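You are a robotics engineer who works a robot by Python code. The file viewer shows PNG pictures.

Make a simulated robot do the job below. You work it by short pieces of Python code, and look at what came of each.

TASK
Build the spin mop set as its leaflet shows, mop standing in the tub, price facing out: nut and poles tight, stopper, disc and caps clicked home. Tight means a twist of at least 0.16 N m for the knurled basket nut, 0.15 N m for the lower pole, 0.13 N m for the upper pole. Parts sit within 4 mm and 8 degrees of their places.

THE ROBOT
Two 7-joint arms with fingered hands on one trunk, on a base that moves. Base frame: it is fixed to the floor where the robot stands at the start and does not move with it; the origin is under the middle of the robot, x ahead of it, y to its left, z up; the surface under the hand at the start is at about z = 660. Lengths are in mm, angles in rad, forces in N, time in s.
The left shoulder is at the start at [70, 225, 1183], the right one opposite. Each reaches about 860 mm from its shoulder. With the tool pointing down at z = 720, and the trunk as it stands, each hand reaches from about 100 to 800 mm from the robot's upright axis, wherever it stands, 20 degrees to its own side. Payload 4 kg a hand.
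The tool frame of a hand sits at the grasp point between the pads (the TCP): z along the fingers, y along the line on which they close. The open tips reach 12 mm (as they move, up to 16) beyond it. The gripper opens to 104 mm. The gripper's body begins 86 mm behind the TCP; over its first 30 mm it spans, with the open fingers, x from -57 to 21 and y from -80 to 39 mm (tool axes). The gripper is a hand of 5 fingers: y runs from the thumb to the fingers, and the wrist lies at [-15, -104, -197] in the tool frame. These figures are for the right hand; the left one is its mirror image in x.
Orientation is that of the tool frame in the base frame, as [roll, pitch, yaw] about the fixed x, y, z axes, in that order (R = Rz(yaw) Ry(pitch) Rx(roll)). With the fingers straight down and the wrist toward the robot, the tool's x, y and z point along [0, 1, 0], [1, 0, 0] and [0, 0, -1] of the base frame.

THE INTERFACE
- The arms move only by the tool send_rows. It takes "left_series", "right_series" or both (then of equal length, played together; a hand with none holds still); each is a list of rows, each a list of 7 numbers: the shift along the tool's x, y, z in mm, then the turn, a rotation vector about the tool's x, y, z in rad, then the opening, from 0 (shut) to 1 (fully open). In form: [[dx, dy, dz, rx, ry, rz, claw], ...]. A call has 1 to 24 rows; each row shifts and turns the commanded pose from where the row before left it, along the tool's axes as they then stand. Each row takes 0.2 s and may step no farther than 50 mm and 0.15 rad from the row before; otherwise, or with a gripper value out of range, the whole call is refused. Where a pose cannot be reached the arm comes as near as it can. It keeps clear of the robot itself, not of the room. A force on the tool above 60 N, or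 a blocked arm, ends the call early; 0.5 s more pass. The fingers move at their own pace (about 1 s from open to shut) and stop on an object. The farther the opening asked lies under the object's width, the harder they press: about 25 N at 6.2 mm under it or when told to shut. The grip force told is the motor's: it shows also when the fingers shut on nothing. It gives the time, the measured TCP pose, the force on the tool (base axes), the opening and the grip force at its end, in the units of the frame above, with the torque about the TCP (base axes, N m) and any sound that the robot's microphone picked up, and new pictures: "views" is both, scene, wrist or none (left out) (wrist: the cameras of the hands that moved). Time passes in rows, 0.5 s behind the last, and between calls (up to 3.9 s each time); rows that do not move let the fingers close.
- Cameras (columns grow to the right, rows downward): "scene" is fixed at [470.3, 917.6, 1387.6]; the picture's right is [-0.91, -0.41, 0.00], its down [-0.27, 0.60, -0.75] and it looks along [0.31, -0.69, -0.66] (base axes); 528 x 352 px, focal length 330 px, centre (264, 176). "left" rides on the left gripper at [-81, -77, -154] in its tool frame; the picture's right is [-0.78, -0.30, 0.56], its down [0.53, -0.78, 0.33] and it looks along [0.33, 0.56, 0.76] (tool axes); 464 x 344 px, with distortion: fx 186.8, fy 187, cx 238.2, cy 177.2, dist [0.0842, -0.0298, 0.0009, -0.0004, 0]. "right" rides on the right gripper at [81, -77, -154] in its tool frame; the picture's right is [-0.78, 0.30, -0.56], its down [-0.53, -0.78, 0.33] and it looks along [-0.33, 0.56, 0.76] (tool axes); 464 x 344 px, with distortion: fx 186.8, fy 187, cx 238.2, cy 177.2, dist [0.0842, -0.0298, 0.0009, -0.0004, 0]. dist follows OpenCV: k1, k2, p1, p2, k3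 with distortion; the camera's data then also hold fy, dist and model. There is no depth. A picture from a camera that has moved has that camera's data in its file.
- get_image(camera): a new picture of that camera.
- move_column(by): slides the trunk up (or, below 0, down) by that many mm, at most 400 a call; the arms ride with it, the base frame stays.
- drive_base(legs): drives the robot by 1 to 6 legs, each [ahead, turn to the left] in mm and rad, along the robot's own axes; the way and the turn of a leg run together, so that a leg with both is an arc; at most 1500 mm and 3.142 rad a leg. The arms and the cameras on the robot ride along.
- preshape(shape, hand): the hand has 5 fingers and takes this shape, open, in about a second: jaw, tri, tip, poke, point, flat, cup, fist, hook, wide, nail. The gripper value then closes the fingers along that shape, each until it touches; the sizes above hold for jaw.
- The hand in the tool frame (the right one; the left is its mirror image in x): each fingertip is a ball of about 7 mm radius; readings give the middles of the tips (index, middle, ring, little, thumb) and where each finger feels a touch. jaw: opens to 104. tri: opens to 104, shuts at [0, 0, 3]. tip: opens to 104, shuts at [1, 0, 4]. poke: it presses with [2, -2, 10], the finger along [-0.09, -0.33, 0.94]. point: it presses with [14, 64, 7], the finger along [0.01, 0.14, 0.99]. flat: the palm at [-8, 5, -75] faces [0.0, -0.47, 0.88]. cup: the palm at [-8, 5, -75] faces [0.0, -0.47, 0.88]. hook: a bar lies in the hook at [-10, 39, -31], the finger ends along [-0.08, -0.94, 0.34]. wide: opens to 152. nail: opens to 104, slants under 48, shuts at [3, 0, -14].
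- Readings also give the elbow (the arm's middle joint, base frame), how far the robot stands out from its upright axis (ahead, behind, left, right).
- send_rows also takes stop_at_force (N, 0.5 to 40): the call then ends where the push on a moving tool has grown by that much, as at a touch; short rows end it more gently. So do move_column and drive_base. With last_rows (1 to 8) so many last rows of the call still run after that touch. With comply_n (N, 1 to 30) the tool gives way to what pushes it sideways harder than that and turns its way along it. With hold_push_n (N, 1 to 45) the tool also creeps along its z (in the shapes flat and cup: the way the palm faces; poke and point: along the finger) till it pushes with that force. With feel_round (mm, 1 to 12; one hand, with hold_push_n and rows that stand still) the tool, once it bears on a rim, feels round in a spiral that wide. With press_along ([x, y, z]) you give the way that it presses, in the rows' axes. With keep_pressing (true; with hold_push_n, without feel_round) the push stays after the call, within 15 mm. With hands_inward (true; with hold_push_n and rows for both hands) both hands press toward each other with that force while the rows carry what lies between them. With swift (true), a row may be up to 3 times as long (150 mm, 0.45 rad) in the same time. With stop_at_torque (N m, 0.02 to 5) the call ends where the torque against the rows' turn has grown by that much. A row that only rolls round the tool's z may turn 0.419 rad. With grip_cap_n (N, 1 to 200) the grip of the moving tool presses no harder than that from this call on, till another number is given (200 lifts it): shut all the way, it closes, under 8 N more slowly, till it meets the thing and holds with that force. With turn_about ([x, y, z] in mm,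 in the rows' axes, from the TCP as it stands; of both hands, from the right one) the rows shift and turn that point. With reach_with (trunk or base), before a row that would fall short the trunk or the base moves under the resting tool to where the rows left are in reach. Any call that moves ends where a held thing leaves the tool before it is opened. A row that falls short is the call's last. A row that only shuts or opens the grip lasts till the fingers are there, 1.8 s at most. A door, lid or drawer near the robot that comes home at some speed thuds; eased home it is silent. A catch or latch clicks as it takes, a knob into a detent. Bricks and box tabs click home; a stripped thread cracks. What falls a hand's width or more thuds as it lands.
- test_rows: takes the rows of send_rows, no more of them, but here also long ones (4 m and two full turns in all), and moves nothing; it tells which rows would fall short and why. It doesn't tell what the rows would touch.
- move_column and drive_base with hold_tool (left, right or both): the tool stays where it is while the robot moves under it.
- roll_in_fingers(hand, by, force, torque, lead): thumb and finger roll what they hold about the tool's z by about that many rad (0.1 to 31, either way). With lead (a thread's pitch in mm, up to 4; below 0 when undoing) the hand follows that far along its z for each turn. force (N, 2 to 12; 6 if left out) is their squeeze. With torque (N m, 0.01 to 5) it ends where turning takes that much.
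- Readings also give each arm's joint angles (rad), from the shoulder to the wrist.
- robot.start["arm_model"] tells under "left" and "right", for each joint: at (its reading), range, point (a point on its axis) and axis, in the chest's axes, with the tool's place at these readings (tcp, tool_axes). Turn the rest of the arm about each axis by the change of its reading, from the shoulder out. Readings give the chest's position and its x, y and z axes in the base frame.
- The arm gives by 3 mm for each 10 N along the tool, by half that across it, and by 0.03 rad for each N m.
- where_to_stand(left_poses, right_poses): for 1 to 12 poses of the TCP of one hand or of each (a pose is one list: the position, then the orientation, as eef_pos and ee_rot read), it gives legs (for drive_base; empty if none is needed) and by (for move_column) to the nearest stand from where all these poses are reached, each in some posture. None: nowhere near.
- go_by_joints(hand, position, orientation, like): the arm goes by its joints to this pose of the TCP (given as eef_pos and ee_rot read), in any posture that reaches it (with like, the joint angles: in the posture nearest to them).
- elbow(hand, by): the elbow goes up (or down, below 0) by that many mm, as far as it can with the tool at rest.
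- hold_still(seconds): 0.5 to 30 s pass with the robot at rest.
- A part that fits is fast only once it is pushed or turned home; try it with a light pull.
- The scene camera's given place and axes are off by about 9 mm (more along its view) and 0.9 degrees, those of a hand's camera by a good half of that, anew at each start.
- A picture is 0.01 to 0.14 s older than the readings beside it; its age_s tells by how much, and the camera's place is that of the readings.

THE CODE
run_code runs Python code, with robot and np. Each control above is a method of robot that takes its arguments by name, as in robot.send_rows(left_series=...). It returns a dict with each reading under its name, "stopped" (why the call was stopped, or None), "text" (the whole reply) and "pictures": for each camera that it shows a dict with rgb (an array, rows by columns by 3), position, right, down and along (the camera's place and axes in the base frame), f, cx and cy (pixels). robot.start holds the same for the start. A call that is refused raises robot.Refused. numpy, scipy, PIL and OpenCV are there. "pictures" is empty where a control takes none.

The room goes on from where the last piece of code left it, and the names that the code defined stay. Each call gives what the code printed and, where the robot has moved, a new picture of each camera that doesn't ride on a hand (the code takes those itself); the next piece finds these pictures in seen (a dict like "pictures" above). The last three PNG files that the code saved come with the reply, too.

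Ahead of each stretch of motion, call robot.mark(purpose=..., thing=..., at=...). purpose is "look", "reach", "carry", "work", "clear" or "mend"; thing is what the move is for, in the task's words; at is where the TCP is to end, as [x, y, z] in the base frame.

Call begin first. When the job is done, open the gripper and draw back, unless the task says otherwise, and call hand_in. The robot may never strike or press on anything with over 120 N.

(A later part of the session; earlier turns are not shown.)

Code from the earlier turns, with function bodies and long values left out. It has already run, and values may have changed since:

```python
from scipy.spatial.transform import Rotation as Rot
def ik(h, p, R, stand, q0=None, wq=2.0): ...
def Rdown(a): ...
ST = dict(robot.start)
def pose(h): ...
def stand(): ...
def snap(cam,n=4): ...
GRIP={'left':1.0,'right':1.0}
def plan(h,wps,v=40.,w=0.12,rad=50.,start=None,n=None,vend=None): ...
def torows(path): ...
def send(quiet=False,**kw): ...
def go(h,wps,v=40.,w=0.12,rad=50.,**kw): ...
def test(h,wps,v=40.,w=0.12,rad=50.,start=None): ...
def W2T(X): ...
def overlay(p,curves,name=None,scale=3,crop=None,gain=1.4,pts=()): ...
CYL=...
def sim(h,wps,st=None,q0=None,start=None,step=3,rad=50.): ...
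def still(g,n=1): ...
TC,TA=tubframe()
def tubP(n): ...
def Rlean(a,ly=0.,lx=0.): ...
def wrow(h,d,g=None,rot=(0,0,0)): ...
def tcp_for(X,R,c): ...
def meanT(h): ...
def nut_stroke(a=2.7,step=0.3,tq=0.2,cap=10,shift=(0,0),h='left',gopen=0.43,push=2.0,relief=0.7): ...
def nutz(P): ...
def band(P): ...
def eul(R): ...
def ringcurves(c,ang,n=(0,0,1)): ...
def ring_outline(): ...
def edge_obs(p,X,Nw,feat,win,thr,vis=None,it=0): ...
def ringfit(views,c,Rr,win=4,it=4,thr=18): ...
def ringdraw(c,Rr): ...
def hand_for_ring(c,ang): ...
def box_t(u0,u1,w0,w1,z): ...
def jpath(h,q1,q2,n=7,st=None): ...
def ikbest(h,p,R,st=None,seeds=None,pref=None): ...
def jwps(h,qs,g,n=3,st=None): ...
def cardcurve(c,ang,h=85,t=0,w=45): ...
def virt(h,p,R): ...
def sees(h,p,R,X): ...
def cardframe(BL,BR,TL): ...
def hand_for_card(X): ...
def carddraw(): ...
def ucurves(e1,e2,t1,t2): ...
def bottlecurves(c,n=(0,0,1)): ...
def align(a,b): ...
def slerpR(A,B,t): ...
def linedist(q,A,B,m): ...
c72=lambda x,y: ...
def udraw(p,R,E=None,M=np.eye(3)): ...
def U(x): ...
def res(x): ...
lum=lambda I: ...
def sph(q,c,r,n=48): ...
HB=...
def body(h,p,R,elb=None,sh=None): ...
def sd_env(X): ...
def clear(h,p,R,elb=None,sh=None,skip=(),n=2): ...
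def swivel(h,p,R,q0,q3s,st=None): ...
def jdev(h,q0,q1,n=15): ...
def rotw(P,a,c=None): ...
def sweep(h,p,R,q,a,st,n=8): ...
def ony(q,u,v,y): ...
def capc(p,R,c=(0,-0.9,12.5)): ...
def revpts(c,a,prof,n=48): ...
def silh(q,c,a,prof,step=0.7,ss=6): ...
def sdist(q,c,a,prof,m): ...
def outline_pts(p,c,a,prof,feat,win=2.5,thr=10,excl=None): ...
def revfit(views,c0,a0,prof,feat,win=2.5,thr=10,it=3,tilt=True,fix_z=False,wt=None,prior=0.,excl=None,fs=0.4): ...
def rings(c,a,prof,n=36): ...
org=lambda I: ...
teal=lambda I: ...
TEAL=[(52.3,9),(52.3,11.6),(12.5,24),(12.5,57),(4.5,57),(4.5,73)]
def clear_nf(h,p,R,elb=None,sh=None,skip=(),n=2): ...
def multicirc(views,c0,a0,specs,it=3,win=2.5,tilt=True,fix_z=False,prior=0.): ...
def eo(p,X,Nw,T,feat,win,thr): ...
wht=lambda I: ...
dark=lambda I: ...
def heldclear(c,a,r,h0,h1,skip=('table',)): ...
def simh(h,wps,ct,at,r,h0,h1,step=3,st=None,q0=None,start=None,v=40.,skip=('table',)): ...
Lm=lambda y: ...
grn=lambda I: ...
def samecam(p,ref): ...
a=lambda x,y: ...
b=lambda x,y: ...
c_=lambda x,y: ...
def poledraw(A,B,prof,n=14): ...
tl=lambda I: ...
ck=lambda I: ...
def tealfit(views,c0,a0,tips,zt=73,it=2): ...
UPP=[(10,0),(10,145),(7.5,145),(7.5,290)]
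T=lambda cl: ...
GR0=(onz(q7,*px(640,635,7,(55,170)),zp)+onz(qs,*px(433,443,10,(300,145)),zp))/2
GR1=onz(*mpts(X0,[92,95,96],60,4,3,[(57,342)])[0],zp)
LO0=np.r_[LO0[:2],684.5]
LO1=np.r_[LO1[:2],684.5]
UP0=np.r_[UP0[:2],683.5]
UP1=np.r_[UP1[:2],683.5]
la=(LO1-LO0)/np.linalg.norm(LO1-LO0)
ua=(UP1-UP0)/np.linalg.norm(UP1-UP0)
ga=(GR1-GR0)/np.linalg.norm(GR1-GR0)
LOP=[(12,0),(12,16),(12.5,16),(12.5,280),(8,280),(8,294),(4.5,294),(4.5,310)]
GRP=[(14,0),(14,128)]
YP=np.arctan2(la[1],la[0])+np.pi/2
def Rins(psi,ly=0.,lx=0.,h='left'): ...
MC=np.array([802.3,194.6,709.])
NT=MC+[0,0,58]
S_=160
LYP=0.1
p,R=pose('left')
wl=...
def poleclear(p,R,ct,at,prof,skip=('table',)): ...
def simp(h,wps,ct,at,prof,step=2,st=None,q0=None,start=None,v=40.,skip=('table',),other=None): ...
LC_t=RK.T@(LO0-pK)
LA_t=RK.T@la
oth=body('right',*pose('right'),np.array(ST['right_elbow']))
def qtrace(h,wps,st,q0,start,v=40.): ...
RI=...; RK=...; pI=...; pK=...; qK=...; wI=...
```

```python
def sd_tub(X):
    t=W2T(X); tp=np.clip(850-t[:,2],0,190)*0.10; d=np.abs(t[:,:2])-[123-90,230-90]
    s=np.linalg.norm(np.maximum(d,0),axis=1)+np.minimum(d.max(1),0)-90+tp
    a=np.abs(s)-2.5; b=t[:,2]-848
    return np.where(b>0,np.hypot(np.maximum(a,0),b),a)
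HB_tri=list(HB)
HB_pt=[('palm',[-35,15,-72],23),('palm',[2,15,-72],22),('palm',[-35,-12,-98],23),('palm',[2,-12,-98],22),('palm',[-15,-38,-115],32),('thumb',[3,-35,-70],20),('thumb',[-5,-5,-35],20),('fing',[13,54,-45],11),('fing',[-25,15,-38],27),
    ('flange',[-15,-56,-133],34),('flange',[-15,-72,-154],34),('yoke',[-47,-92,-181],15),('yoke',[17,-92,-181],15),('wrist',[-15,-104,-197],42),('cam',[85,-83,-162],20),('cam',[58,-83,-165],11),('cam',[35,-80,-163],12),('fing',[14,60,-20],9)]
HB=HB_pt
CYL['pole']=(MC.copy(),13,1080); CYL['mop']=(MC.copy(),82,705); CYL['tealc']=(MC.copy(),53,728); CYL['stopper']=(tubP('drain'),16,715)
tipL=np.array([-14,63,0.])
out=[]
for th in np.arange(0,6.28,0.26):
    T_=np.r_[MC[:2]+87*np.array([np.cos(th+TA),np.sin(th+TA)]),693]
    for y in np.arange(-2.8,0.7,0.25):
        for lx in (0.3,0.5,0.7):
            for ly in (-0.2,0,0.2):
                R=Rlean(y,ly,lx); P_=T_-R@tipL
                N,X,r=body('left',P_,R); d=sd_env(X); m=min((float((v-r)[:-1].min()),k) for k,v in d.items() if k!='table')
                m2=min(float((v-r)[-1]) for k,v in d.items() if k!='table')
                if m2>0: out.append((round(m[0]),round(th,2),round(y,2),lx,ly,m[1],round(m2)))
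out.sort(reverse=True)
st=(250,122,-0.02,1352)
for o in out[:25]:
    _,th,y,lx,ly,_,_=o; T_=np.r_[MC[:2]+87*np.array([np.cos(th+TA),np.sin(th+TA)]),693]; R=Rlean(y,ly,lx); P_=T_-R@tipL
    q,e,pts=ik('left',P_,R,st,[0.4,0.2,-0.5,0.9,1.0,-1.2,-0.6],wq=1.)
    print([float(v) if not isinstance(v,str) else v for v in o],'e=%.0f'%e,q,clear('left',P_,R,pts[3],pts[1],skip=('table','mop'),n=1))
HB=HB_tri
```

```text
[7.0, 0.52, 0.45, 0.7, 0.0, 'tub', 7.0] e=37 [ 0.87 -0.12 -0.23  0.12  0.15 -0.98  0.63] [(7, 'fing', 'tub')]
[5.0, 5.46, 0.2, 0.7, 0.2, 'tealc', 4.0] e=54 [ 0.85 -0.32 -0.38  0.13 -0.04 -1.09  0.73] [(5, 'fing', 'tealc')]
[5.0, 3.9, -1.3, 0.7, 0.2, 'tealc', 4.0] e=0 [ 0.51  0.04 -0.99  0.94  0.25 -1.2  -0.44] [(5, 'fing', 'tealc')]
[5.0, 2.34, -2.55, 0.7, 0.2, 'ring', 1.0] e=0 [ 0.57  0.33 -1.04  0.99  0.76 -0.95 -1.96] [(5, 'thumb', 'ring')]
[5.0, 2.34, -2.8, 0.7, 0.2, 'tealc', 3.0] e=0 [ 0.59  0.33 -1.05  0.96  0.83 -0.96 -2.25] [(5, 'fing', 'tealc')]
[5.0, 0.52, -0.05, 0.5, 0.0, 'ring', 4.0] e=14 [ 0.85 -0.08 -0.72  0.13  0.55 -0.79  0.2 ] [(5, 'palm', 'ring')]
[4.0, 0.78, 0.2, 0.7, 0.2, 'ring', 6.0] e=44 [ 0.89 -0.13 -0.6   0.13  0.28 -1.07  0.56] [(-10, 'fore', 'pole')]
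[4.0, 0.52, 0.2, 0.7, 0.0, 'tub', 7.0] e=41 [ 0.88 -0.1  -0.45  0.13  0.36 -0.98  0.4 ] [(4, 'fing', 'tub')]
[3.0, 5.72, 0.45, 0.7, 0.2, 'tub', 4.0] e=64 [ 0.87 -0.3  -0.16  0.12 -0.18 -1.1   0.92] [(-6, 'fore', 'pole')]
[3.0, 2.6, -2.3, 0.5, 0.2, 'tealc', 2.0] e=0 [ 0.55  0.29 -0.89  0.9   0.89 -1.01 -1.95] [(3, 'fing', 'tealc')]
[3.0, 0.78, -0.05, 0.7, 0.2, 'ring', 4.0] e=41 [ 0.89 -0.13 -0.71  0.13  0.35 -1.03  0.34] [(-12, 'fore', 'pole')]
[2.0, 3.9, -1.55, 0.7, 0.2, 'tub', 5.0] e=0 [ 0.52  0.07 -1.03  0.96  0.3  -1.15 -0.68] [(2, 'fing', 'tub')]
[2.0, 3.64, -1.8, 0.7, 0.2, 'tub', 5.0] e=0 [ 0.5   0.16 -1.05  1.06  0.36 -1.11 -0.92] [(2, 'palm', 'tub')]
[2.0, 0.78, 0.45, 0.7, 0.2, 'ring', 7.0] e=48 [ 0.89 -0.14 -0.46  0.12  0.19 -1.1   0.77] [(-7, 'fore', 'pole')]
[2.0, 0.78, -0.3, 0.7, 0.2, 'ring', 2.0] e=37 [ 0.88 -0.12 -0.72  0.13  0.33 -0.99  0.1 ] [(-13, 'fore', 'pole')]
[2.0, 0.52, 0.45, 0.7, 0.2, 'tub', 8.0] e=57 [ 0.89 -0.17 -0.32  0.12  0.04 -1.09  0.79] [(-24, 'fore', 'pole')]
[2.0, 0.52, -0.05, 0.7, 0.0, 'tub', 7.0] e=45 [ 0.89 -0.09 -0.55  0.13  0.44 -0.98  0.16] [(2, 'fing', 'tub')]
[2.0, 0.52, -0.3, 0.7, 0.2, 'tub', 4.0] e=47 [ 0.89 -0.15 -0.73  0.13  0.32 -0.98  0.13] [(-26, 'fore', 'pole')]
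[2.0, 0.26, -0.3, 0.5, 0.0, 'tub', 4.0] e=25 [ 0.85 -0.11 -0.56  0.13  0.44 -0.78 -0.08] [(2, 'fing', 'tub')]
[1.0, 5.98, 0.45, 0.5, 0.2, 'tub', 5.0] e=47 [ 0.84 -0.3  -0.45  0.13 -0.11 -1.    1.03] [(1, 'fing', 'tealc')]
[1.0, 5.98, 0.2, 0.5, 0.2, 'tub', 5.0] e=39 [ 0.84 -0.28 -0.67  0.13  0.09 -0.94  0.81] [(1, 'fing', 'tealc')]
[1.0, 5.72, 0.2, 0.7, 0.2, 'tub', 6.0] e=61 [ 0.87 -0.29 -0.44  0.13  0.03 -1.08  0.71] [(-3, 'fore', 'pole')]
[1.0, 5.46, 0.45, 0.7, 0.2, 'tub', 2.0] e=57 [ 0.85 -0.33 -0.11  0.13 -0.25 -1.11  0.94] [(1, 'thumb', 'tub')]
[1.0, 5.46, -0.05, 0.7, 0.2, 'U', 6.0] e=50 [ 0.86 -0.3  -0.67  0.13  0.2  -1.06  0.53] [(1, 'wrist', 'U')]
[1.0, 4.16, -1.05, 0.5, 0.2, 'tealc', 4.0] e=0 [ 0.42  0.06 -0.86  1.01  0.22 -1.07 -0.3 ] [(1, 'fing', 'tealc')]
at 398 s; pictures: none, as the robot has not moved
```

```python
from scipy.optimize import minimize
BASE_=[('palm',[-35,15,-72],22),('palm',[2,15,-72],20),('palm',[-35,-12,-98],22),('palm',[2,-12,-98],20),('palm',[-15,-38,-115],30),
    ('flange',[-15,-56,-133],34),('flange',[-15,-72,-154],34),('yoke',[-47,-92,-181],15),('yoke',[17,-92,-181],15),('wrist',[-15,-104,-197],42),('cam',[85,-83,-162],20),('cam',[58,-83,-165],11),('cam',[35,-80,-163],12)]
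def HBg(g):
    f=g/2
    return BASE_[:5]+[('thumb',[3,-30,-78],19),('thumb',[0,-22-0.55*f,-38],12),('fing',[11,38+0.35*f,-36],10),('fing',[-35,25,-42],21)]+BASE_[5:]+[('fing',[-9,38+0.35*f,-36],10)]
def score(h,P_,R,skip):
    N,X,r=body(h,P_,R); d=sd_env(X); return min((float((v-r).min()),N[int((v-r).argmin())],k) for k,v in d.items() if k not in skip)
rng=np.random.default_rng(0)
HB=HBg(0); print('press on top')
def poseB(x): 
    th,y,lx,ly,rho=x; rho=np.clip(rho,62,72); R=Rlean(y,ly,lx); return np.r_[MC[:2]+rho*np.array([np.cos(th+TA),np.sin(th+TA)]),711]-R@[0,7,4],R
res_=[]
for k in range(40):
    x0=[rng.uniform(0,6.28),rng.uniform(-2.6,0.6),0.5,0,70]
    s=minimize(lambda x:-score('left',*poseB(x),('table','mop'))[0]+20*max(0,x[1]-0.7)+20*max(0,-2.6-x[1]),x0,method='Nelder-Mead',options=dict(maxfev=250,initial_simplex=np.array([x0]+[np.array(x0)+d for d in np.diag([.4,.4,.15,.15,-3])]))); res_.append((s.fun,s.x))
for f_,x in sorted(res_,key=lambda t:t[0])[:10]:
    P_,R=poseB(x); q,e,pts=ik('left',P_,R,st,[0.4,0.2,-0.5,0.9,1.0,-1.2,-0.6],wq=1.); print(x.round(2),score('left',P_,R,('table','mop')),'e=%.0f'%e,q,clear('left',P_,R,pts[3],pts[1],skip=('table','mop'),n=1))
HB=HBg(25); print('neck')
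def poseA(x): R=Rlean(x[0],x[2],np.clip(x[1],-0.2,0.2)); return MC+[0,0,48]-R@[0,-1,3.5],R
res_=[]
for k in range(14):
    x0=[rng.uniform(-2.6,0.6),0.1,-0.6]
    s=minimize(lambda x:-score('left',*poseA(x),('table',))[0],x0,method='Nelder-Mead',options=dict(maxfev=200,initial_simplex=np.array([x0]+[np.array(x0)+d for d in np.diag([.3,.1,.1])]))); res_.append((s.fun,s.x))
for f_,x in sorted(res_,key=lambda t:t[0])[:5]:
    P_,R=poseA(x); q,e,pts=ik('left',P_,R,st,[0.4,0.2,-0.5,0.9,1.0,-1.2,-0.6],wq=1.); print(x.round(2),'e=%.0f'%e,q,clear('left',P_,R,pts[3],pts[1],skip=('table',),n=4))
HB=HB_tri
```

```text
press on top
[ 1.16 -0.29  0.58  0.07 64.45] (15.213579812655652, 'wrist', 'pole') e=33 [ 0.85 -0.1  -0.6   0.13  0.37 -0.84 -0.  ] [(4, 'fore', 'pole')]
[ 2.37  0.85  0.13  0.18 72.05] (17.13392923703082, 'yoke', 'card') e=0 [ 0.47 -0.04 -0.69  0.76 -0.27 -1.29  1.54] [(7, 'fore', 'card')]
[ 1.06 -0.19  0.52  0.04 62.07] (14.162056050908063, 'wrist', 'pole') e=26 [ 0.85 -0.1  -0.57  0.12  0.38 -0.79  0.07] [(9, 'fore', 'pole')]
[ 1.04 -0.48  0.14  0.18 68.73] (14.128329792086355, 'flange', 'pole') e=0 [ 0.53  0.05 -0.56  0.66  0.18 -0.6  -0.08] [(9, 'fore', 'card')]
[ 2.36  0.83  0.11  0.19 82.98] (16.5580225587464, 'palm', 'pole') e=0 [ 0.45 -0.05 -0.67  0.76 -0.33 -1.28  1.53] [(7, 'fore', 'card')]
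[ 1.04 -0.21  0.5   0.06 68.75] (13.748424299281936, 'palm', 'ring') e=27 [ 0.85 -0.1  -0.59  0.13  0.36 -0.77  0.07] [(8, 'fore', 'pole')]
[ 2.41  0.91  0.15  0.16 70.26] (17.41774107814103, 'fing', 'tealc') e=0 [ 0.47 -0.03 -0.71  0.76 -0.22 -1.3   1.6 ] [(8, 'fore', 'card')]
[ 0.92 -0.15  0.44  0.03 69.07] (12.840216989944736, 'palm', 'ring') e=23 [ 0.84 -0.09 -0.56  0.13  0.36 -0.72  0.11] [(10, 'fore', 'pole')]
[ 2.29  0.84  0.15  0.11 61.35] (14.663463601474415, 'fing', 'tealc') e=0 [ 0.45 -0.02 -0.67  0.79 -0.26 -1.24  1.55] [(6, 'fore', 'card')]
[ 2.29  0.83  0.14  0.12 60.12] (14.389806117015752, 'fing', 'tealc') e=0 [ 0.45 -0.02 -0.68  0.79 -0.26 -1.24  1.54] [(6, 'fore', 'card')]
neck
[-1.56 -0.   -0.62] e=87 [ 0.89 -0.01 -0.66  0.13  1.31 -1.36 -1.49] [(12, 'flange', 'ring'), (12, 'flange', 'tub'), (12, 'palm', 'pole'), (26, 'fing', 'tealc')]
[-1.56 -0.   -0.62] e=87 [ 0.89 -0.01 -0.62  0.13  1.28 -1.36 -1.49] [(12, 'flange', 'ring'), (12, 'flange', 'tub'), (12, 'thumb', 'pole'), (26, 'fing', 'tealc')]
[-1.25  0.36 -0.71] e=86 [ 0.89 -0.02 -0.52  0.13  1.15 -1.33 -1.23] [(11, 'flange', 'ring'), (11, 'flange', 'tub'), (11, 'thumb', 'pole'), (17, 'fing', 'tealc')]
[-1.3   0.18 -0.69] e=86 [ 0.89 -0.01 -0.65  0.13  1.27 -1.32 -1.26] [(10, 'flange', 'tub'), (10, 'thumb', 'pole'), (14, 'flange', 'ring'), (18, 'fing', 'tealc')]
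[-3.    0.06 -0.54] e=101 [ 0.94 -0.26 -1.41  0.12  1.11 -1.58 -2.38] [(-1, 'fore', 'pole'), (9, 'flange', 'tub'), (21, 'fore', 'U'), (21, 'fore', 'Ugrip')]
at 398 s; pictures: none, as the robot has not moved
```

```python
for k in ('mop','tealc','stopper'): pass
RN=Rlean(-1.56,-0.62,0); pN=MC+[0,0,48]-RN@[0,-1,3.5]
LYP=0.2; RK=Rlean(YP,LYP,0.0); pK=tcp_for(LO0+S_*la,RK,[0,-0.3,3.5]); RI=Rins(-1.72,LYP); pI=tcp_for(NT+[0,0,S_],RI,[0,-0.3,3.5])
wI=[(pK+[0,0,70],RK,0),([550,150,870],slerpR(RK,RI,0.3),0),([650,180,1020],slerpR(RK,RI,0.65),0),([770,190,1035],slerpR(RK,RI,0.95),0),(pI+[0,0,70],RI,0),(pI,RI,0)]
pole_=CYL.pop('pole')
Ptop=NT+[0,0,270]
for bx,hd,cz in ((250,-0.02,1200),(290,-0.02,1250),(250,-0.25,1250),(250,-0.25,1290),(280,-0.25,1310),(230,-0.35,1270)):
    st=(bx,122,hd,cz)
    qK,e,pts=ik('left',pK,RK,st,[-0.4,0.1,-0.7,1.6,-0.6,-0.7,0.8],wq=1.)
    Q,e2,c,el=qtrace('left',wI,st,qK,(pK,RK))
    qN,e3,ptsN=ik('left',pN,RN,st,[0.6,0.1,-0.6,0.8,1.3,-1.3,-1.3],wq=1.)
    ok=[]
    for y in np.arange(-1.6,2.5,0.4):
        q,e4,_=ik('right',Ptop,Rdown(y),st,[0.8,0.3,-0.8,1.5,0.5*y+0.3,-1.3,0.9-y],wq=1.); ok.append('%.1f'%y if e4<2 else '-')
    print(st,'\n  pick',qK,pts[3].round(0),'\n  path min|q6| %.2f maxq4 %.2f e=%.0f'%(np.abs(Q[:,5]).min(),Q[:,3].max(),e2),c,'\n  neck',qN,'e=%.0f'%e3,clear('left',pN,RN,ptsN[3],ptsN[1],skip=('table','mop','tealc'),n=3),'\n  top yaws',' '.join(ok))
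```

```text
(250, 122, -0.02, 1200) 
  pick [-0.6  -0.01 -0.85  1.92 -0.99 -1.09  0.66] [149. 330. 920.] 
  path min|q6| 1.09 maxq4 2.49 e=25 (28, 'fore', 'card') 
  neck [ 1.09 -0.   -0.88  0.13  1.55 -1.62 -1.34] e=25 [(11, 'flange', 'tub'), (13, 'flange', 'ring'), (48, 'wrist', 'tabB')] 
  top yaws - -1.2 -0.8 -0.4 -0.0 0.4 0.8 1.2 1.6 2.0 2.4
(290, 122, -0.02, 1250) 
  pick [-0.63  0.02 -0.86  1.76 -1.1  -1.    0.88] [182. 342. 975.] 
  path min|q6| 1.00 maxq4 2.49 e=25 (33, 'palm', 'ring') 
  neck [ 1.   -0.   -1.01  0.13  1.67 -1.55 -1.4 ] e=16 [(11, 'flange', 'tub'), (13, 'flange', 'ring'), (48, 'wrist', 'tabB')] 
  top yaws -1.6 -1.2 -0.8 -0.4 -0.0 0.4 0.8 1.2 1.6 2.0 2.4
(250, 122, -0.25, 1250) 
  pick [-0.61  0.   -0.73  1.81 -1.06 -1.05  0.94] [198. 354. 972.] 
  path min|q6| 0.50 maxq4 2.49 e=33 (33, 'palm', 'ring') 
  neck [ 0.96  0.21 -0.52  0.13  1.32 -1.6  -1.43] e=9 [(11, 'flange', 'tub'), (13, 'flange', 'ring'), (48, 'wrist', 'tabB')] 
  top yaws - - - -0.4 -0.0 0.4 0.8 1.2 1.6 - -
(250, 122, -0.25, 1290) 
  pick [-0.56  0.01 -0.72  1.66 -1.07 -1.    1.05] [ 214.  352. 1002.] 
  path min|q6| 0.70 maxq4 2.49 e=6 (33, 'palm', 'ring') 
  neck [ 0.91  0.2  -0.5   0.13  1.3  -1.53 -1.47] e=26 [(11, 'flange', 'tub'), (13, 'flange', 'ring'), (48, 'wrist', 'tabB')] 
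  top yaws - - - -0.4 -0.0 0.4 0.8 1.2 1.6 - -
(280, 122, -0.25, 1310) 
  pick [-0.56  0.02 -0.77  1.57 -1.15 -1.    1.19] [ 242.  356. 1023.] 
  path min|q6| 0.00 maxq4 2.49 e=8 (33, 'palm', 'ring') 
  neck [ 0.86  0.19 -0.5   0.13  1.31 -1.51 -1.49] e=16 [(11, 'flange', 'tub'), (13, 'flange', 'ring'), (48, 'wrist', 'tabB')] 
  top yaws - - - -0.4 -0.0 0.4 0.8 1.2 1.6 2.0 -
(230, 122, -0.35, 1270) 
  pick [-0.58  0.   -0.65  1.77 -1.03 -1.04  1.01] [211. 357. 986.] 
  path min|q6| 0.46 maxq4 2.49 e=21 (33, 'palm', 'ring') 
  neck [ 0.92  0.3  -0.37  0.13  1.23 -1.58 -1.47] e=17 [(11, 'flange', 'tub'), (13, 'flange', 'ring'), (48, 'wrist', 'tabB')] 
  top yaws - - - - -0.0 0.4 0.8 1.2 - - -
at 398 s; pictures: none, as the robot has not moved
```

```python
def evalpath(h,wps,st,q0,start,ct,at,prof,v=45.):
    q=np.array(q0,float); Q=[]; es=[]; cl=[]; pc_=[]; el=[]
    for p,R,g in plan(h,wps,v=v,w=0.14,start=start):
        q,e,pts=ik(h,p,R,st,q); Q.append(q); es.append(e); el.append(pts[3])
        cl.append(clear(h,p,R,pts[3],pts[1],skip=('table','mop','tealc'),n=1)[0]); pc_.append(poleclear(p,R,ct,at,prof,('table','mop','tealc')))
    Q=np.array(Q); return dict(q6=round(float(Q[:,5].max()),2),q4=round(float(Q[:,3].max()),2),dq=round(float(np.abs(np.diff(Q,axis=0)).max()),2),e=round(max(es)),cl=min(cl),pole=min(pc_),end=Q[-1],elb=el[-1].round(0))
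for cz in (1352,1420):
  st=(360,122,-0.02,cz)
  for ly in (0.15,0.3):
    RK=Rlean(YP,ly,0.05); pK=tcp_for(LO0+S_*la,RK,[0,-0.3,3.5]); LC_t=RK.T@(LO0-pK); LA_t=RK.T@la
    qK,e,pts=ik('left',pK,RK,st,[-0.5,0.1,-1.0,1.4,-1.2,-0.8,1.3],wq=1.); print(cz,ly,'pick',qK,pts[3].round(0))
    for psi in (-1.75,-2.0):
      for f1,f2,f3 in ((0.15,0.45,0.85),(0.1,0.25,0.6)):
        RI=Rins(psi,ly,0.05); pI=tcp_for(NT+[0,0,S_],RI,[0,-0.3,3.5])
        wI=[(pK+[5,0,70],RK,0),([570,130,860],slerpR(RK,RI,f1),0),([665,175,1010],slerpR(RK,RI,f2),0),([785,190,1040],slerpR(RK,RI,f3),0),(pI+[0,0,80],RI,0),(pI+[0,0,25],RI,0)]
        print('   ',psi,f2,evalpath('left',wI,st,qK,(pK,RK),LC_t,LA_t,LOP))
```

```text
1352 0.15 pick [-0.54  0.06 -0.95  1.36 -1.19 -0.91  1.32] [ 276.  351. 1062.]
    -1.75 0.45 {'q6': -0.82, 'q4': 2.47, 'dq': 0.27, 'e': 0, 'cl': (43, 'fing', 'card'), 'pole': (-7, 'card'), 'end': array([-0.03,  0.32, -0.15,  1.48,  1.85, -1.01, -0.2 ]), 'elb': array([ 446.,  447., 1038.])}
    -1.75 0.25 {'q6': -0.91, 'q4': 2.49, 'dq': 0.27, 'e': 2, 'cl': (51, 'fing', 'card'), 'pole': (5, 'card'), 'end': array([-0.04,  0.08,  0.13,  1.48,  1.56, -1.26, -0.17]), 'elb': array([ 443.,  375., 1023.])}
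    -2.0 0.45 {'q6': -0.91, 'q4': 2.44, 'dq': 0.3, 'e': 0, 'cl': (43, 'fing', 'card'), 'pole': (-8, 'card'), 'end': array([ 0.14,  0.3 , -0.15,  1.28,  1.81, -1.3 , -0.24]), 'elb': array([ 501.,  438., 1042.])}
    -2.0 0.25 {'q6': -0.91, 'q4': 2.49, 'dq': 0.29, 'e': 0, 'cl': (51, 'fing', 'card'), 'pole': (2, 'card'), 'end': array([ 0.14,  0.1 ,  0.13,  1.28,  1.53, -1.51, -0.22]), 'elb': array([ 501.,  379., 1030.])}
1352 0.3 pick [-0.52 -0.03 -0.96  1.26 -1.29 -1.04  1.3 ] [ 280.  323. 1061.]
    -1.75 0.45 {'q6': -1.04, 'q4': 2.49, 'dq': 0.28, 'e': 0, 'cl': (51, 'fing', 'card'), 'pole': (-7, 'card'), 'end': array([-0.06,  0.2 ,  0.  ,  1.6 ,  1.51, -1.12, -0.09]), 'elb': array([ 436.,  412., 1028.])}
    -1.75 0.25 {'q6': -1.04, 'q4': 2.49, 'dq': 0.25, 'e': 2, 'cl': (59, 'fing', 'card'), 'pole': (4, 'card'), 'end': array([-0.02, -0.08,  0.3 ,  1.6 ,  1.25, -1.42, -0.15]), 'elb': array([ 448.,  324., 1022.])}
    -2.0 0.45 {'q6': -1.04, 'q4': 2.47, 'dq': 0.3, 'e': 0, 'cl': (51, 'fing', 'card'), 'pole': (-8, 'card'), 'end': array([ 0.11,  0.18,  0.02,  1.41,  1.5 , -1.41, -0.18]), 'elb': array([ 492.,  403., 1032.])}
    -2.0 0.25 {'q6': -1.04, 'q4': 2.48, 'dq': 0.27, 'e': 0, 'cl': (59, 'fing', 'card'), 'pole': (2, 'card'), 'end': array([ 0.15, -0.05,  0.32,  1.41,  1.22, -1.65, -0.23]), 'elb': array([ 503.,  332., 1029.])}
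1420 0.15 pick [-0.39 -0.03 -0.99  0.98 -1.3  -0.84  1.6 ] [ 319.  322. 1111.]
    -1.75 0.45 {'q6': -0.39, 'q4': 2.27, 'dq': 0.48, 'e': 0, 'cl': (43, 'fing', 'card'), 'pole': (-7, 'card'), 'end': array([ 0.07,  0.38, -0.36,  1.18,  2.14, -0.96, -0.52]), 'elb': array([ 476.,  460., 1113.])}
    -1.75 0.25 {'q6': -0.78, 'q4': 2.33, 'dq': 0.25, 'e': 0, 'cl': (51, 'fing', 'card'), 'pole': (5, 'card'), 'end': array([ 0.03,  0.26, -0.15,  1.18,  1.92, -1.07, -0.45]), 'elb': array([ 466.,  426., 1101.])}
    -2.0 0.45 {'q6': -0.67, 'q4': 2.25, 'dq': 0.35, 'e': 0, 'cl': (43, 'fing', 'card'), 'pole': (-8, 'card'), 'end': array([ 0.26,  0.35, -0.41,  0.95,  2.07, -1.24, -0.53]), 'elb': array([ 534.,  449., 1122.])}
    -2.0 0.25 {'q6': -0.84, 'q4': 2.32, 'dq': 0.28, 'e': 0, 'cl': (51, 'fing', 'card'), 'pole': (2, 'card'), 'end': array([ 0.23,  0.25, -0.19,  0.95,  1.84, -1.34, -0.49]), 'elb': array([ 527.,  421., 1112.])}
1420 0.3 pick [-0.36 -0.12 -1.01  0.84 -1.34 -0.99  1.58] [ 329.  291. 1111.]
    -1.75 0.45 {'q6': -0.65, 'q4': 2.31, 'dq': 0.31, 'e': 0, 'cl': (51, 'fing', 'card'), 'pole': (-7, 'card'), 'end': array([ 0.01,  0.37, -0.28,  1.33,  1.87, -0.9 , -0.37]), 'elb': array([ 460.,  458., 1110.])}
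    -1.75 0.25 {'q6': -0.99, 'q4': 2.34, 'dq': 0.27, 'e': 0, 'cl': (59, 'fing', 'card'), 'pole': (4, 'card'), 'end': array([-0.02,  0.19, -0.04,  1.33,  1.62, -1.09, -0.33]), 'elb': array([ 451.,  408., 1096.])}
    -2.0 0.45 {'q6': -0.93, 'q4': 2.29, 'dq': 0.3, 'e': 0, 'cl': (51, 'fing', 'card'), 'pole': (-8, 'card'), 'end': array([ 0.19,  0.33, -0.28,  1.12,  1.81, -1.2 , -0.43]), 'elb': array([ 514.,  445., 1115.])}
    -2.0 0.25 {'q6': -0.99, 'q4': 2.33, 'dq': 0.27, 'e': 0, 'cl': (59, 'fing', 'card'), 'pole': (2, 'card'), 'end': array([ 0.16,  0.18, -0.03,  1.12,  1.57, -1.36, -0.41]), 'elb': array([ 508.,  403., 1103.])}
at 398 s; pictures: none, as the robot has not moved
```

```python
st=stand(); LYP=0.2
RK=Rlean(YP,LYP,0.0); pK=tcp_for(LO0+S_*la,RK,[0,-0.3,3.5]); LC_t=RK.T@(LO0-pK); LA_t=RK.T@la
RI=Rins(-1.75,LYP); pI=tcp_for(NT+[0,0,S_],RI,[0,-0.3,3.5])
def rollp(R,a): return Rot.from_rotvec(-a*(R@LA_t)).as_matrix()@R
print((rollp(RK,0.3)@[15,-104,-197]).round(0))
p,R=pose('left'); GRIP['left']=0.42
wl=[(p+[0,0,150],R,0.42),([745,225,978],Rlean(-1.3,-0.05,0.1),0.4),([615,205,930],Rlean(-0.6,0.1,0.3),0.36),(pK+[45,25,120],rollp(RK,0.2),0.33),(pK+[0,0,45],RK,0.33)]
qK=sim('left',wl+[(pK,RK,0.33)],step=2); test('left',wl+[(pK,RK,0.33)]); GRIP['left']=0
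wI=[(pK+[5,0,70],RK,0),([560,165,860],rollp(RK,0.25),0),([630,220,968],rollp(RK,0.35),0),([760,275,1000],slerpR(rollp(RK,0.2),RI,0.1),0),([812,235,1040],slerpR(RK,RI,0.6),0),(pI+[0,0,100],RI,0),(pI+[0,0,28],RI,0)]
simp('left',wI,LC_t,LA_t,LOP,q0=qK,start=(pK,RK),other=oth,skip=('table','mop','tealc'))
```

```text
[-46. -15. 218.]
[804. 194. 760.] e=0 [ 0.58  0.24 -0.91  0.87  1.35 -1.25 -1.61] elb [ 623.  406. 1088.] [(34, 'flange', 'ring'), (44, 'fing', 'tub')]
[804. 194. 812.] e=0 [ 0.58  0.34 -0.9   1.12  1.34 -1.32 -1.44] elb [ 619.  436. 1094.] [(44, 'thumb', 'ring'), (49, 'fing', 'tub')]
[802. 195. 890.] e=0 [ 0.6   0.43 -0.87  1.4   1.36 -1.42 -1.22] elb [ 621.  467. 1108.] [(57, 'fing', 'U'), (74, 'fing', 'Ugrip')]
[781. 206. 936.] e=0 [ 0.53  0.56 -0.81  1.72  1.28 -1.38 -0.87] elb [ 594.  506. 1111.] [(59, 'fing', 'Ugrip'), (63, 'fing', 'U')]
[758. 218. 963.] e=0 [ 0.44  0.65 -0.75  1.96  1.14 -1.34 -0.55] elb [ 565.  533. 1113.] [(67, 'fing', 'Ugrip'), (72, 'fing', 'U')]
[726. 222. 971.] e=0 [ 0.33  0.69 -0.73  2.16  0.91 -1.36 -0.22] elb [ 537.  542. 1107.] [(71, 'fing', 'Ugrip'), (73, 'fing', 'U')]
[686. 216. 956.] e=0 [ 0.2   0.64 -0.78  2.29  0.59 -1.45  0.08] elb [ 506.  531. 1088.] [(73, 'fing', 'U'), (75, 'fing', 'Ugrip')]
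[644. 210. 941.] e=0 [ 0.08  0.56 -0.87  2.36  0.27 -1.59  0.31] elb [ 472.  508. 1067.] [(50, 'fing', 'card'), (85, 'fing', 'U')]
[596. 191. 907.] e=0 [-0.07  0.46 -1.02  2.32 -0.12 -1.64  0.53] elb [ 426.  478. 1049.] [(33, 'fing', 'card'), (66, 'fing', 'tub')]
[550. 158. 853.] e=0 [-0.2   0.37 -1.16  2.14 -0.44 -1.55  0.75] elb [ 381.  448. 1042.] [(62, 'fing', 'tub'), (76, 'fing', 'card')]
[506. 128. 797.] e=0 [-0.29  0.28 -1.26  1.87 -0.7  -1.44  1.03] elb [ 350.  419. 1041.] [(109, 'fing', 'tub'), (131, 'fing', 'card')]
[469. 106. 730.] e=0 [-0.31  0.2  -1.37  1.51 -0.97 -1.3   1.39] elb [ 339.  393. 1039.] [(86, 'fing', 'table'), (160, 'fing', 'tub')]
[466. 105. 688.] e=0 [-0.28  0.14 -1.37  1.31 -1.   -1.22  1.52] elb [ 347.  375. 1034.] [(44, 'fing', 'table'), (167, 'fing', 'tub')]
every row is in reach
left fingertips at the last pose, as now bent (base frame): [[478.0, 94.0, 683.0], [481.0, 110.0, 686.0], [465.0, 115.0, 757.0], [466.0, 126.0, 763.0], [448.0, 108.0, 684.0]]
[466. 105. 688.] e=0 [-0.28  0.14 -1.37  1.31 -1.   -1.22  1.52] elb [ 347.  375. 1034.] [(167, 'fing', 'tub')] pole (189, 'tub') other 470
[471. 105. 741.] e=0 [-0.31  0.21 -1.37  1.55 -0.97 -1.32  1.37] elb [ 338.  396. 1040.] [(158, 'fing', 'tub')] pole (171, 'card') other 434
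[511. 132. 804.] e=0 [-0.28  0.3  -1.29  1.89 -0.74 -1.45  1.07] elb [ 353.  426. 1042.] [(103, 'fing', 'tub')] pole (126, 'card') other 362
[558. 164. 860.] e=0 [-0.19  0.34 -1.15  2.14 -0.48 -1.64  0.83] elb [ 384.  439. 1039.] [(54, 'fing', 'tub')] pole (87, 'card') other 278
[599. 196. 920.] e=0 [-0.09  0.34 -1.    2.31 -0.27 -1.85  0.66] elb [ 419.  441. 1036.] [(39, 'fing', 'card')] pole (54, 'card') other 219
[650. 228. 970.] e=0 [ 0.04  0.35 -0.79  2.4  -0.05 -1.98  0.54] elb [ 461.  444. 1037.] [(64, 'fing', 'card')] pole (46, 'card') other 187
[721. 258. 990.] e=0 [ 0.1   0.4  -0.55  2.35  0.18 -1.85  0.46] elb [ 485.  465. 1048.] [(117, 'thumb', 'card')] pole (45, 'U') other 161
[ 770.  267. 1008.] e=0 [ 0.11  0.41 -0.32  2.28  0.42 -1.68  0.41] elb [ 488.  471. 1051.] [(135, 'thumb', 'card')] pole (49, 'Ugrip') other 139
[ 785.  255. 1020.] e=0 [ 0.07  0.37 -0.17  2.23  0.61 -1.55  0.4 ] elb [ 476.  462. 1045.] [(146, 'thumb', 'card')] pole (64, 'ring') other 107
[ 801.  244. 1031.] e=0 [ 0.03  0.32 -0.05  2.16  0.8  -1.43  0.36] elb [ 466.  447. 1039.] [(156, 'thumb', 'card')] pole (47, 'ring') other 82
[ 810.  231. 1038.] e=0 [ 0.    0.25  0.04  2.07  0.98 -1.34  0.3 ] elb [ 456.  428. 1033.] [(158, 'thumb', 'card')] pole (31, 'ring') other 76
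[ 808.  217. 1034.] e=0 [-0.04  0.18  0.1   1.97  1.17 -1.28  0.23] elb [ 441.  405. 1027.] [(148, 'thumb', 'card')] pole (32, 'ring') other 86
[ 804.  203. 1026.] e=0 [-0.07  0.09  0.15  1.84  1.36 -1.25  0.12] elb [ 431.  379. 1023.] [(126, 'flange', 'card')] pole (77, 'ring') other 93
[803. 198. 966.] e=0 [-0.07  0.04  0.17  1.6   1.47 -1.24 -0.11] elb [ 430.  362. 1022.] [(69, 'flange', 'card')] pole (95, 'ring') other 94
[803. 198. 956.] e=0 [-0.07  0.04  0.17  1.56  1.47 -1.24 -0.14] elb [ 431.  361. 1022.] [(60, 'palm', 'ring')] pole (95, 'ring') other 95
at 398 s; pictures: scene
```

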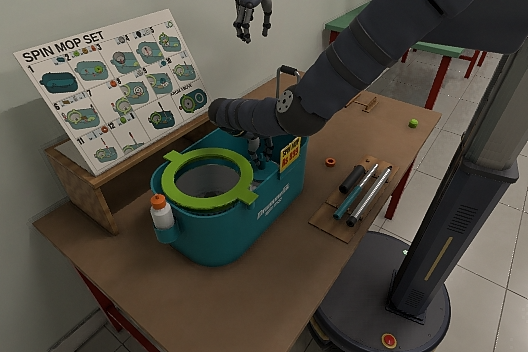

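```python
RK=Rlean(YP,LYP,-0.04); pK=tcp_for(LO0+S_*la,RK,[0,-0.3,3.5]); LC_t=RK.T@(LO0-pK); LA_t=RK.T@la
robot.mark(purpose='clear',thing='teal disc',at=[804.,194.,910.])
r=send(left=[wrow('left',[0,0,0],0.42)],quiet=True)
p,R=pose('left')
robot.mark(purpose='reach',thing='lower pole',at=[float(v) for v in pK])
wl=[(p+[0,0,150],R,0.42),([745,225,978],Rlean(-1.3,-0.05,0.1),0.4),([612,205,935],Rlean(-0.6,0.1,0.25),0.36),(pK+[45,25,125],rollp(RK,0.2),0.33),(pK+[0,0,42],RK,0.33)]
r=go('left',wl,v=42)
L=snap('left',8); Rr=snap('right',8); S=snap('scene',4); print(L['id'],Rr['id'],S['id'])
cs=[np.vstack(rings(LO0,la,LOP+[(12.5,z) for z in (100,160,220)],16)),np.vstack(rings(UP0,ua,UPP+[(7.5,200)],16)),np.vstack(rings(GR0,ga,GRP,16))]
overlay(L,cs,'l.png',3,gain=1.3)
overlay(Rr,rings(MC+[0,0,1],[0,0,1.],TEAL[1:],30),'r.png',7,crop=(70,130,190,250),gain=1.6)
```

```text
t=404.4 stopped=None
 left p=[466.9 103.3 728.6] yaw=-0.228 z=[0.088, 0.184, -0.979] F=[-0.1, 0.2, 0.3] T=[0.0, 0.0, 0.01] gap=35.3 gf=0.0 elbow=[331.4, 391.7, 1041.1] q=[-0.33, 0.19, -1.37, 1.48, -1.06, -1.27, 1.44]
 left joints allow a turn about the tool's z of: [3.142, 0.0]
230 231 232
at 404 s; pictures: scene, l.png, r.png
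```

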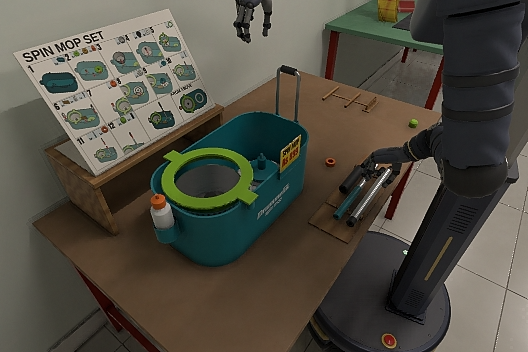

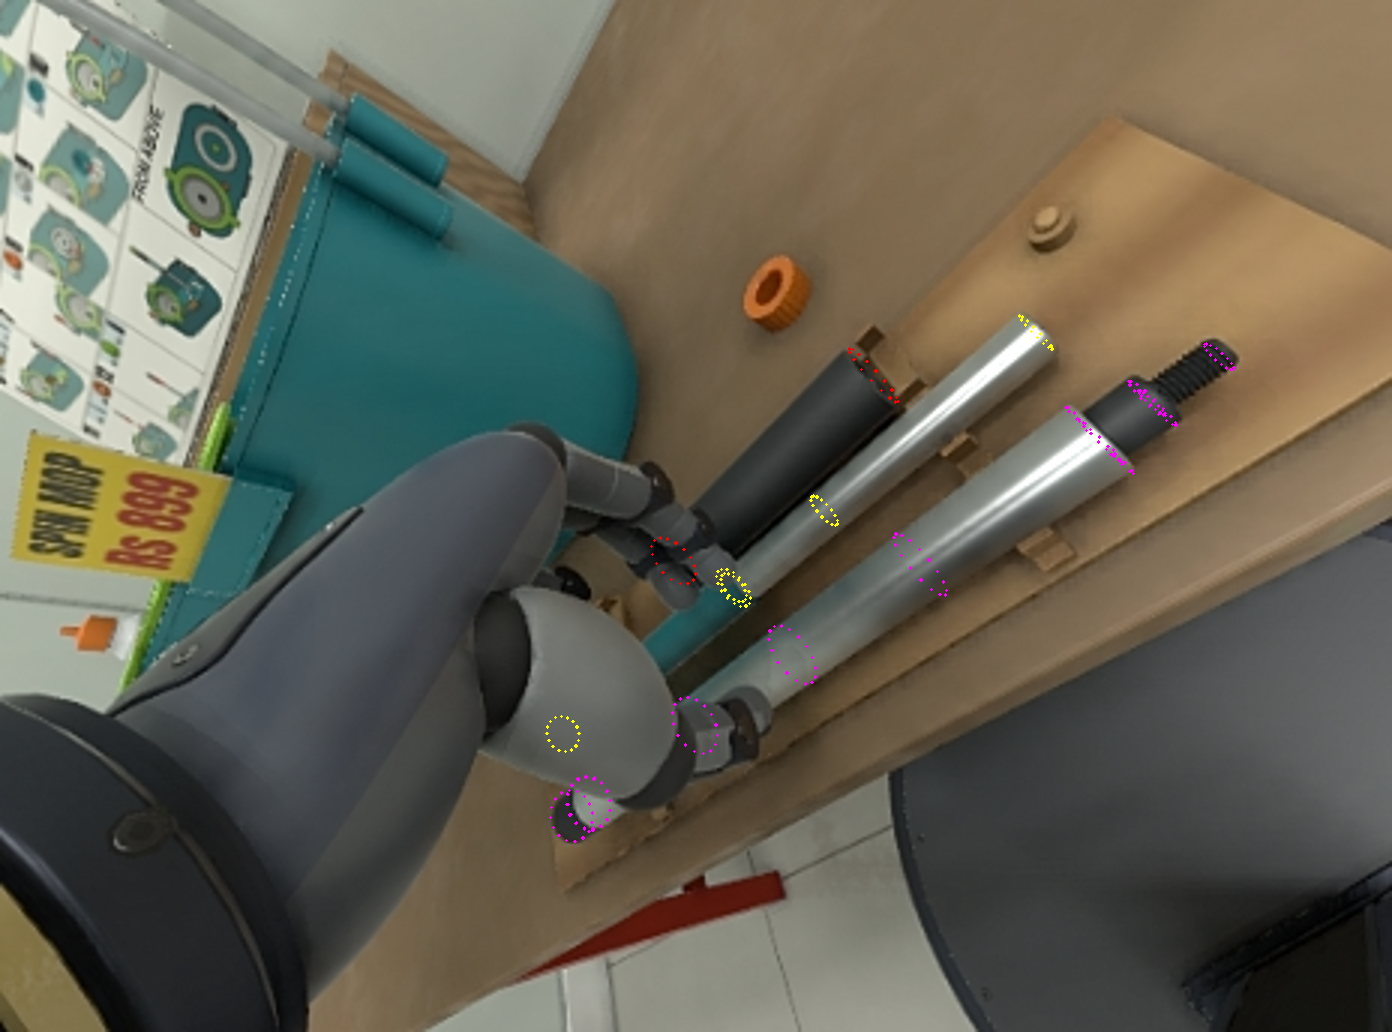

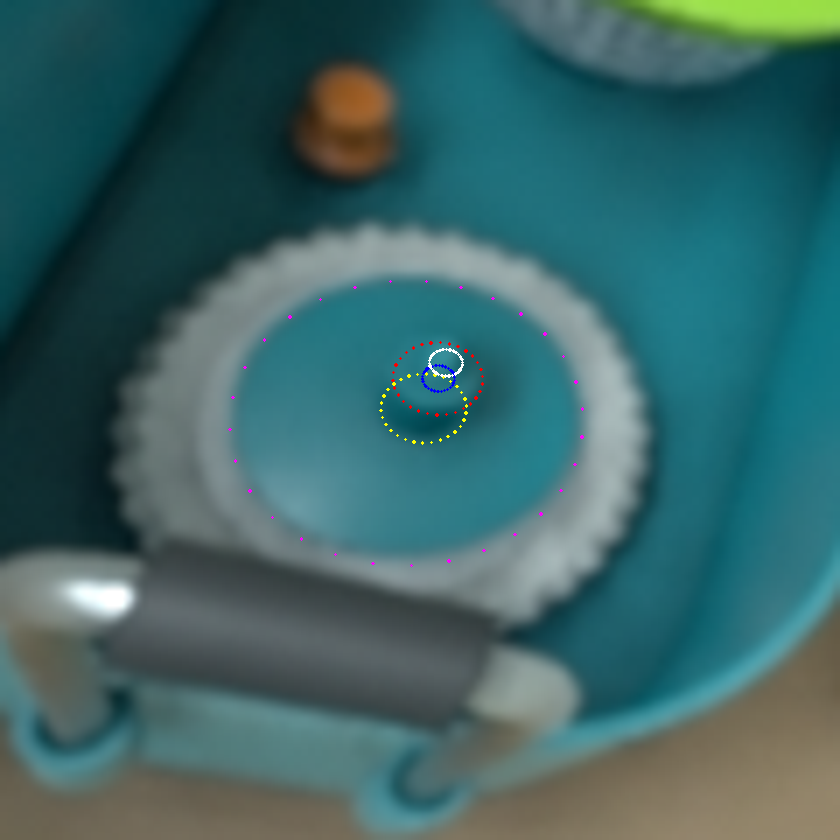

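```python
p,R=pose('left')
rows=torows(plan('left',[(pK+[0,0,16],RK,0.33)],v=14))
rows+=[[*map(float,RK.T@[0,0,-4.]),0,0,0,0.33]]*4
r=send(left=rows,stop_at_force=4)
if not r['stopped']:
    r=send(left=still(0,2),grip_cap_n=200)
    robot.mark(purpose='carry',thing='lower pole',at=[float(v) for v in pI])
    r=send(left=[wrow('left',[0,0,5],0),wrow('left',[0,0,12],0),wrow('left',[1,0,18],0),wrow('left',[2,0,15],0)]+still(0,2)); print(r.get('left_mean force'))
L=snap('left',8); S=snap('scene',6); print(L['id'],S['id']); p,R=pose('left')
cs=[np.vstack(rings(p+R@LC_t,R@LA_t,LOP+[(12.5,z) for z in (100,160,220)],16))]
overlay(L,cs,'l.png',3,gain=1.3); overlay(S,cs,'s.png',8,crop=(300,120,430,250),gain=1.3)
```

```text
t=406.8 stopped=None
 left p=[465.8 105.9 688.3] yaw=-0.219 z=[0.079, 0.188, -0.979] F=[0.3, -0.5, -0.2] T=[0.04, 0.0, -0.04] gap=35.3 gf=0.0 elbow=[339.6, 372.5, 1035.4] q=[-0.31, 0.14, -1.35, 1.29, -1.07, -1.2, 1.54]
 left joints allow a turn about the tool's z of: [2.793, 0.0]
t=408.5 stopped=None
 left p=[466.  105.7 688.3] yaw=-0.221 z=[0.078, 0.189, -0.979] F=[1.1, -0.1, 0.6] T=[0.02, 0.0, -0.07] gap=18.2 gf=25.2 elbow=[339.6, 372.5, 1035.4] q=[-0.31, 0.14, -1.35, 1.29, -1.07, -1.2, 1.54]
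 left_touch: [[-8.4, 14.1, 3.3], [8.4, 14.2, 5.1], -, -, [0.6, -10.3, 2.4]] | left joints allow a turn about the tool's z of: [2.793, 0.0]
t=409.9 stopped=None
 left p=[468.3 105.7 737.9] yaw=-0.219 z=[0.077, 0.189, -0.979] F=[0.7, 0.0, -1.1] T=[0.0, 0.0, 0.02] gap=18.4 gf=25.3 elbow=[332.3, 397.2, 1041.1] q=[-0.34, 0.2, -1.36, 1.52, -1.04, -1.3, 1.4]
 left_touch: [[-8.1, 13.8, 2.9], [7.3, 12.8, 4.7], -, -, [-0.1, -9.3, 2.7]] | left joints allow a turn about the tool's z of: [3.142, -0.175]
[0.28, 0.12, -0.26]
233 234
at 410 s; pictures: scene, l.png, s.png
```

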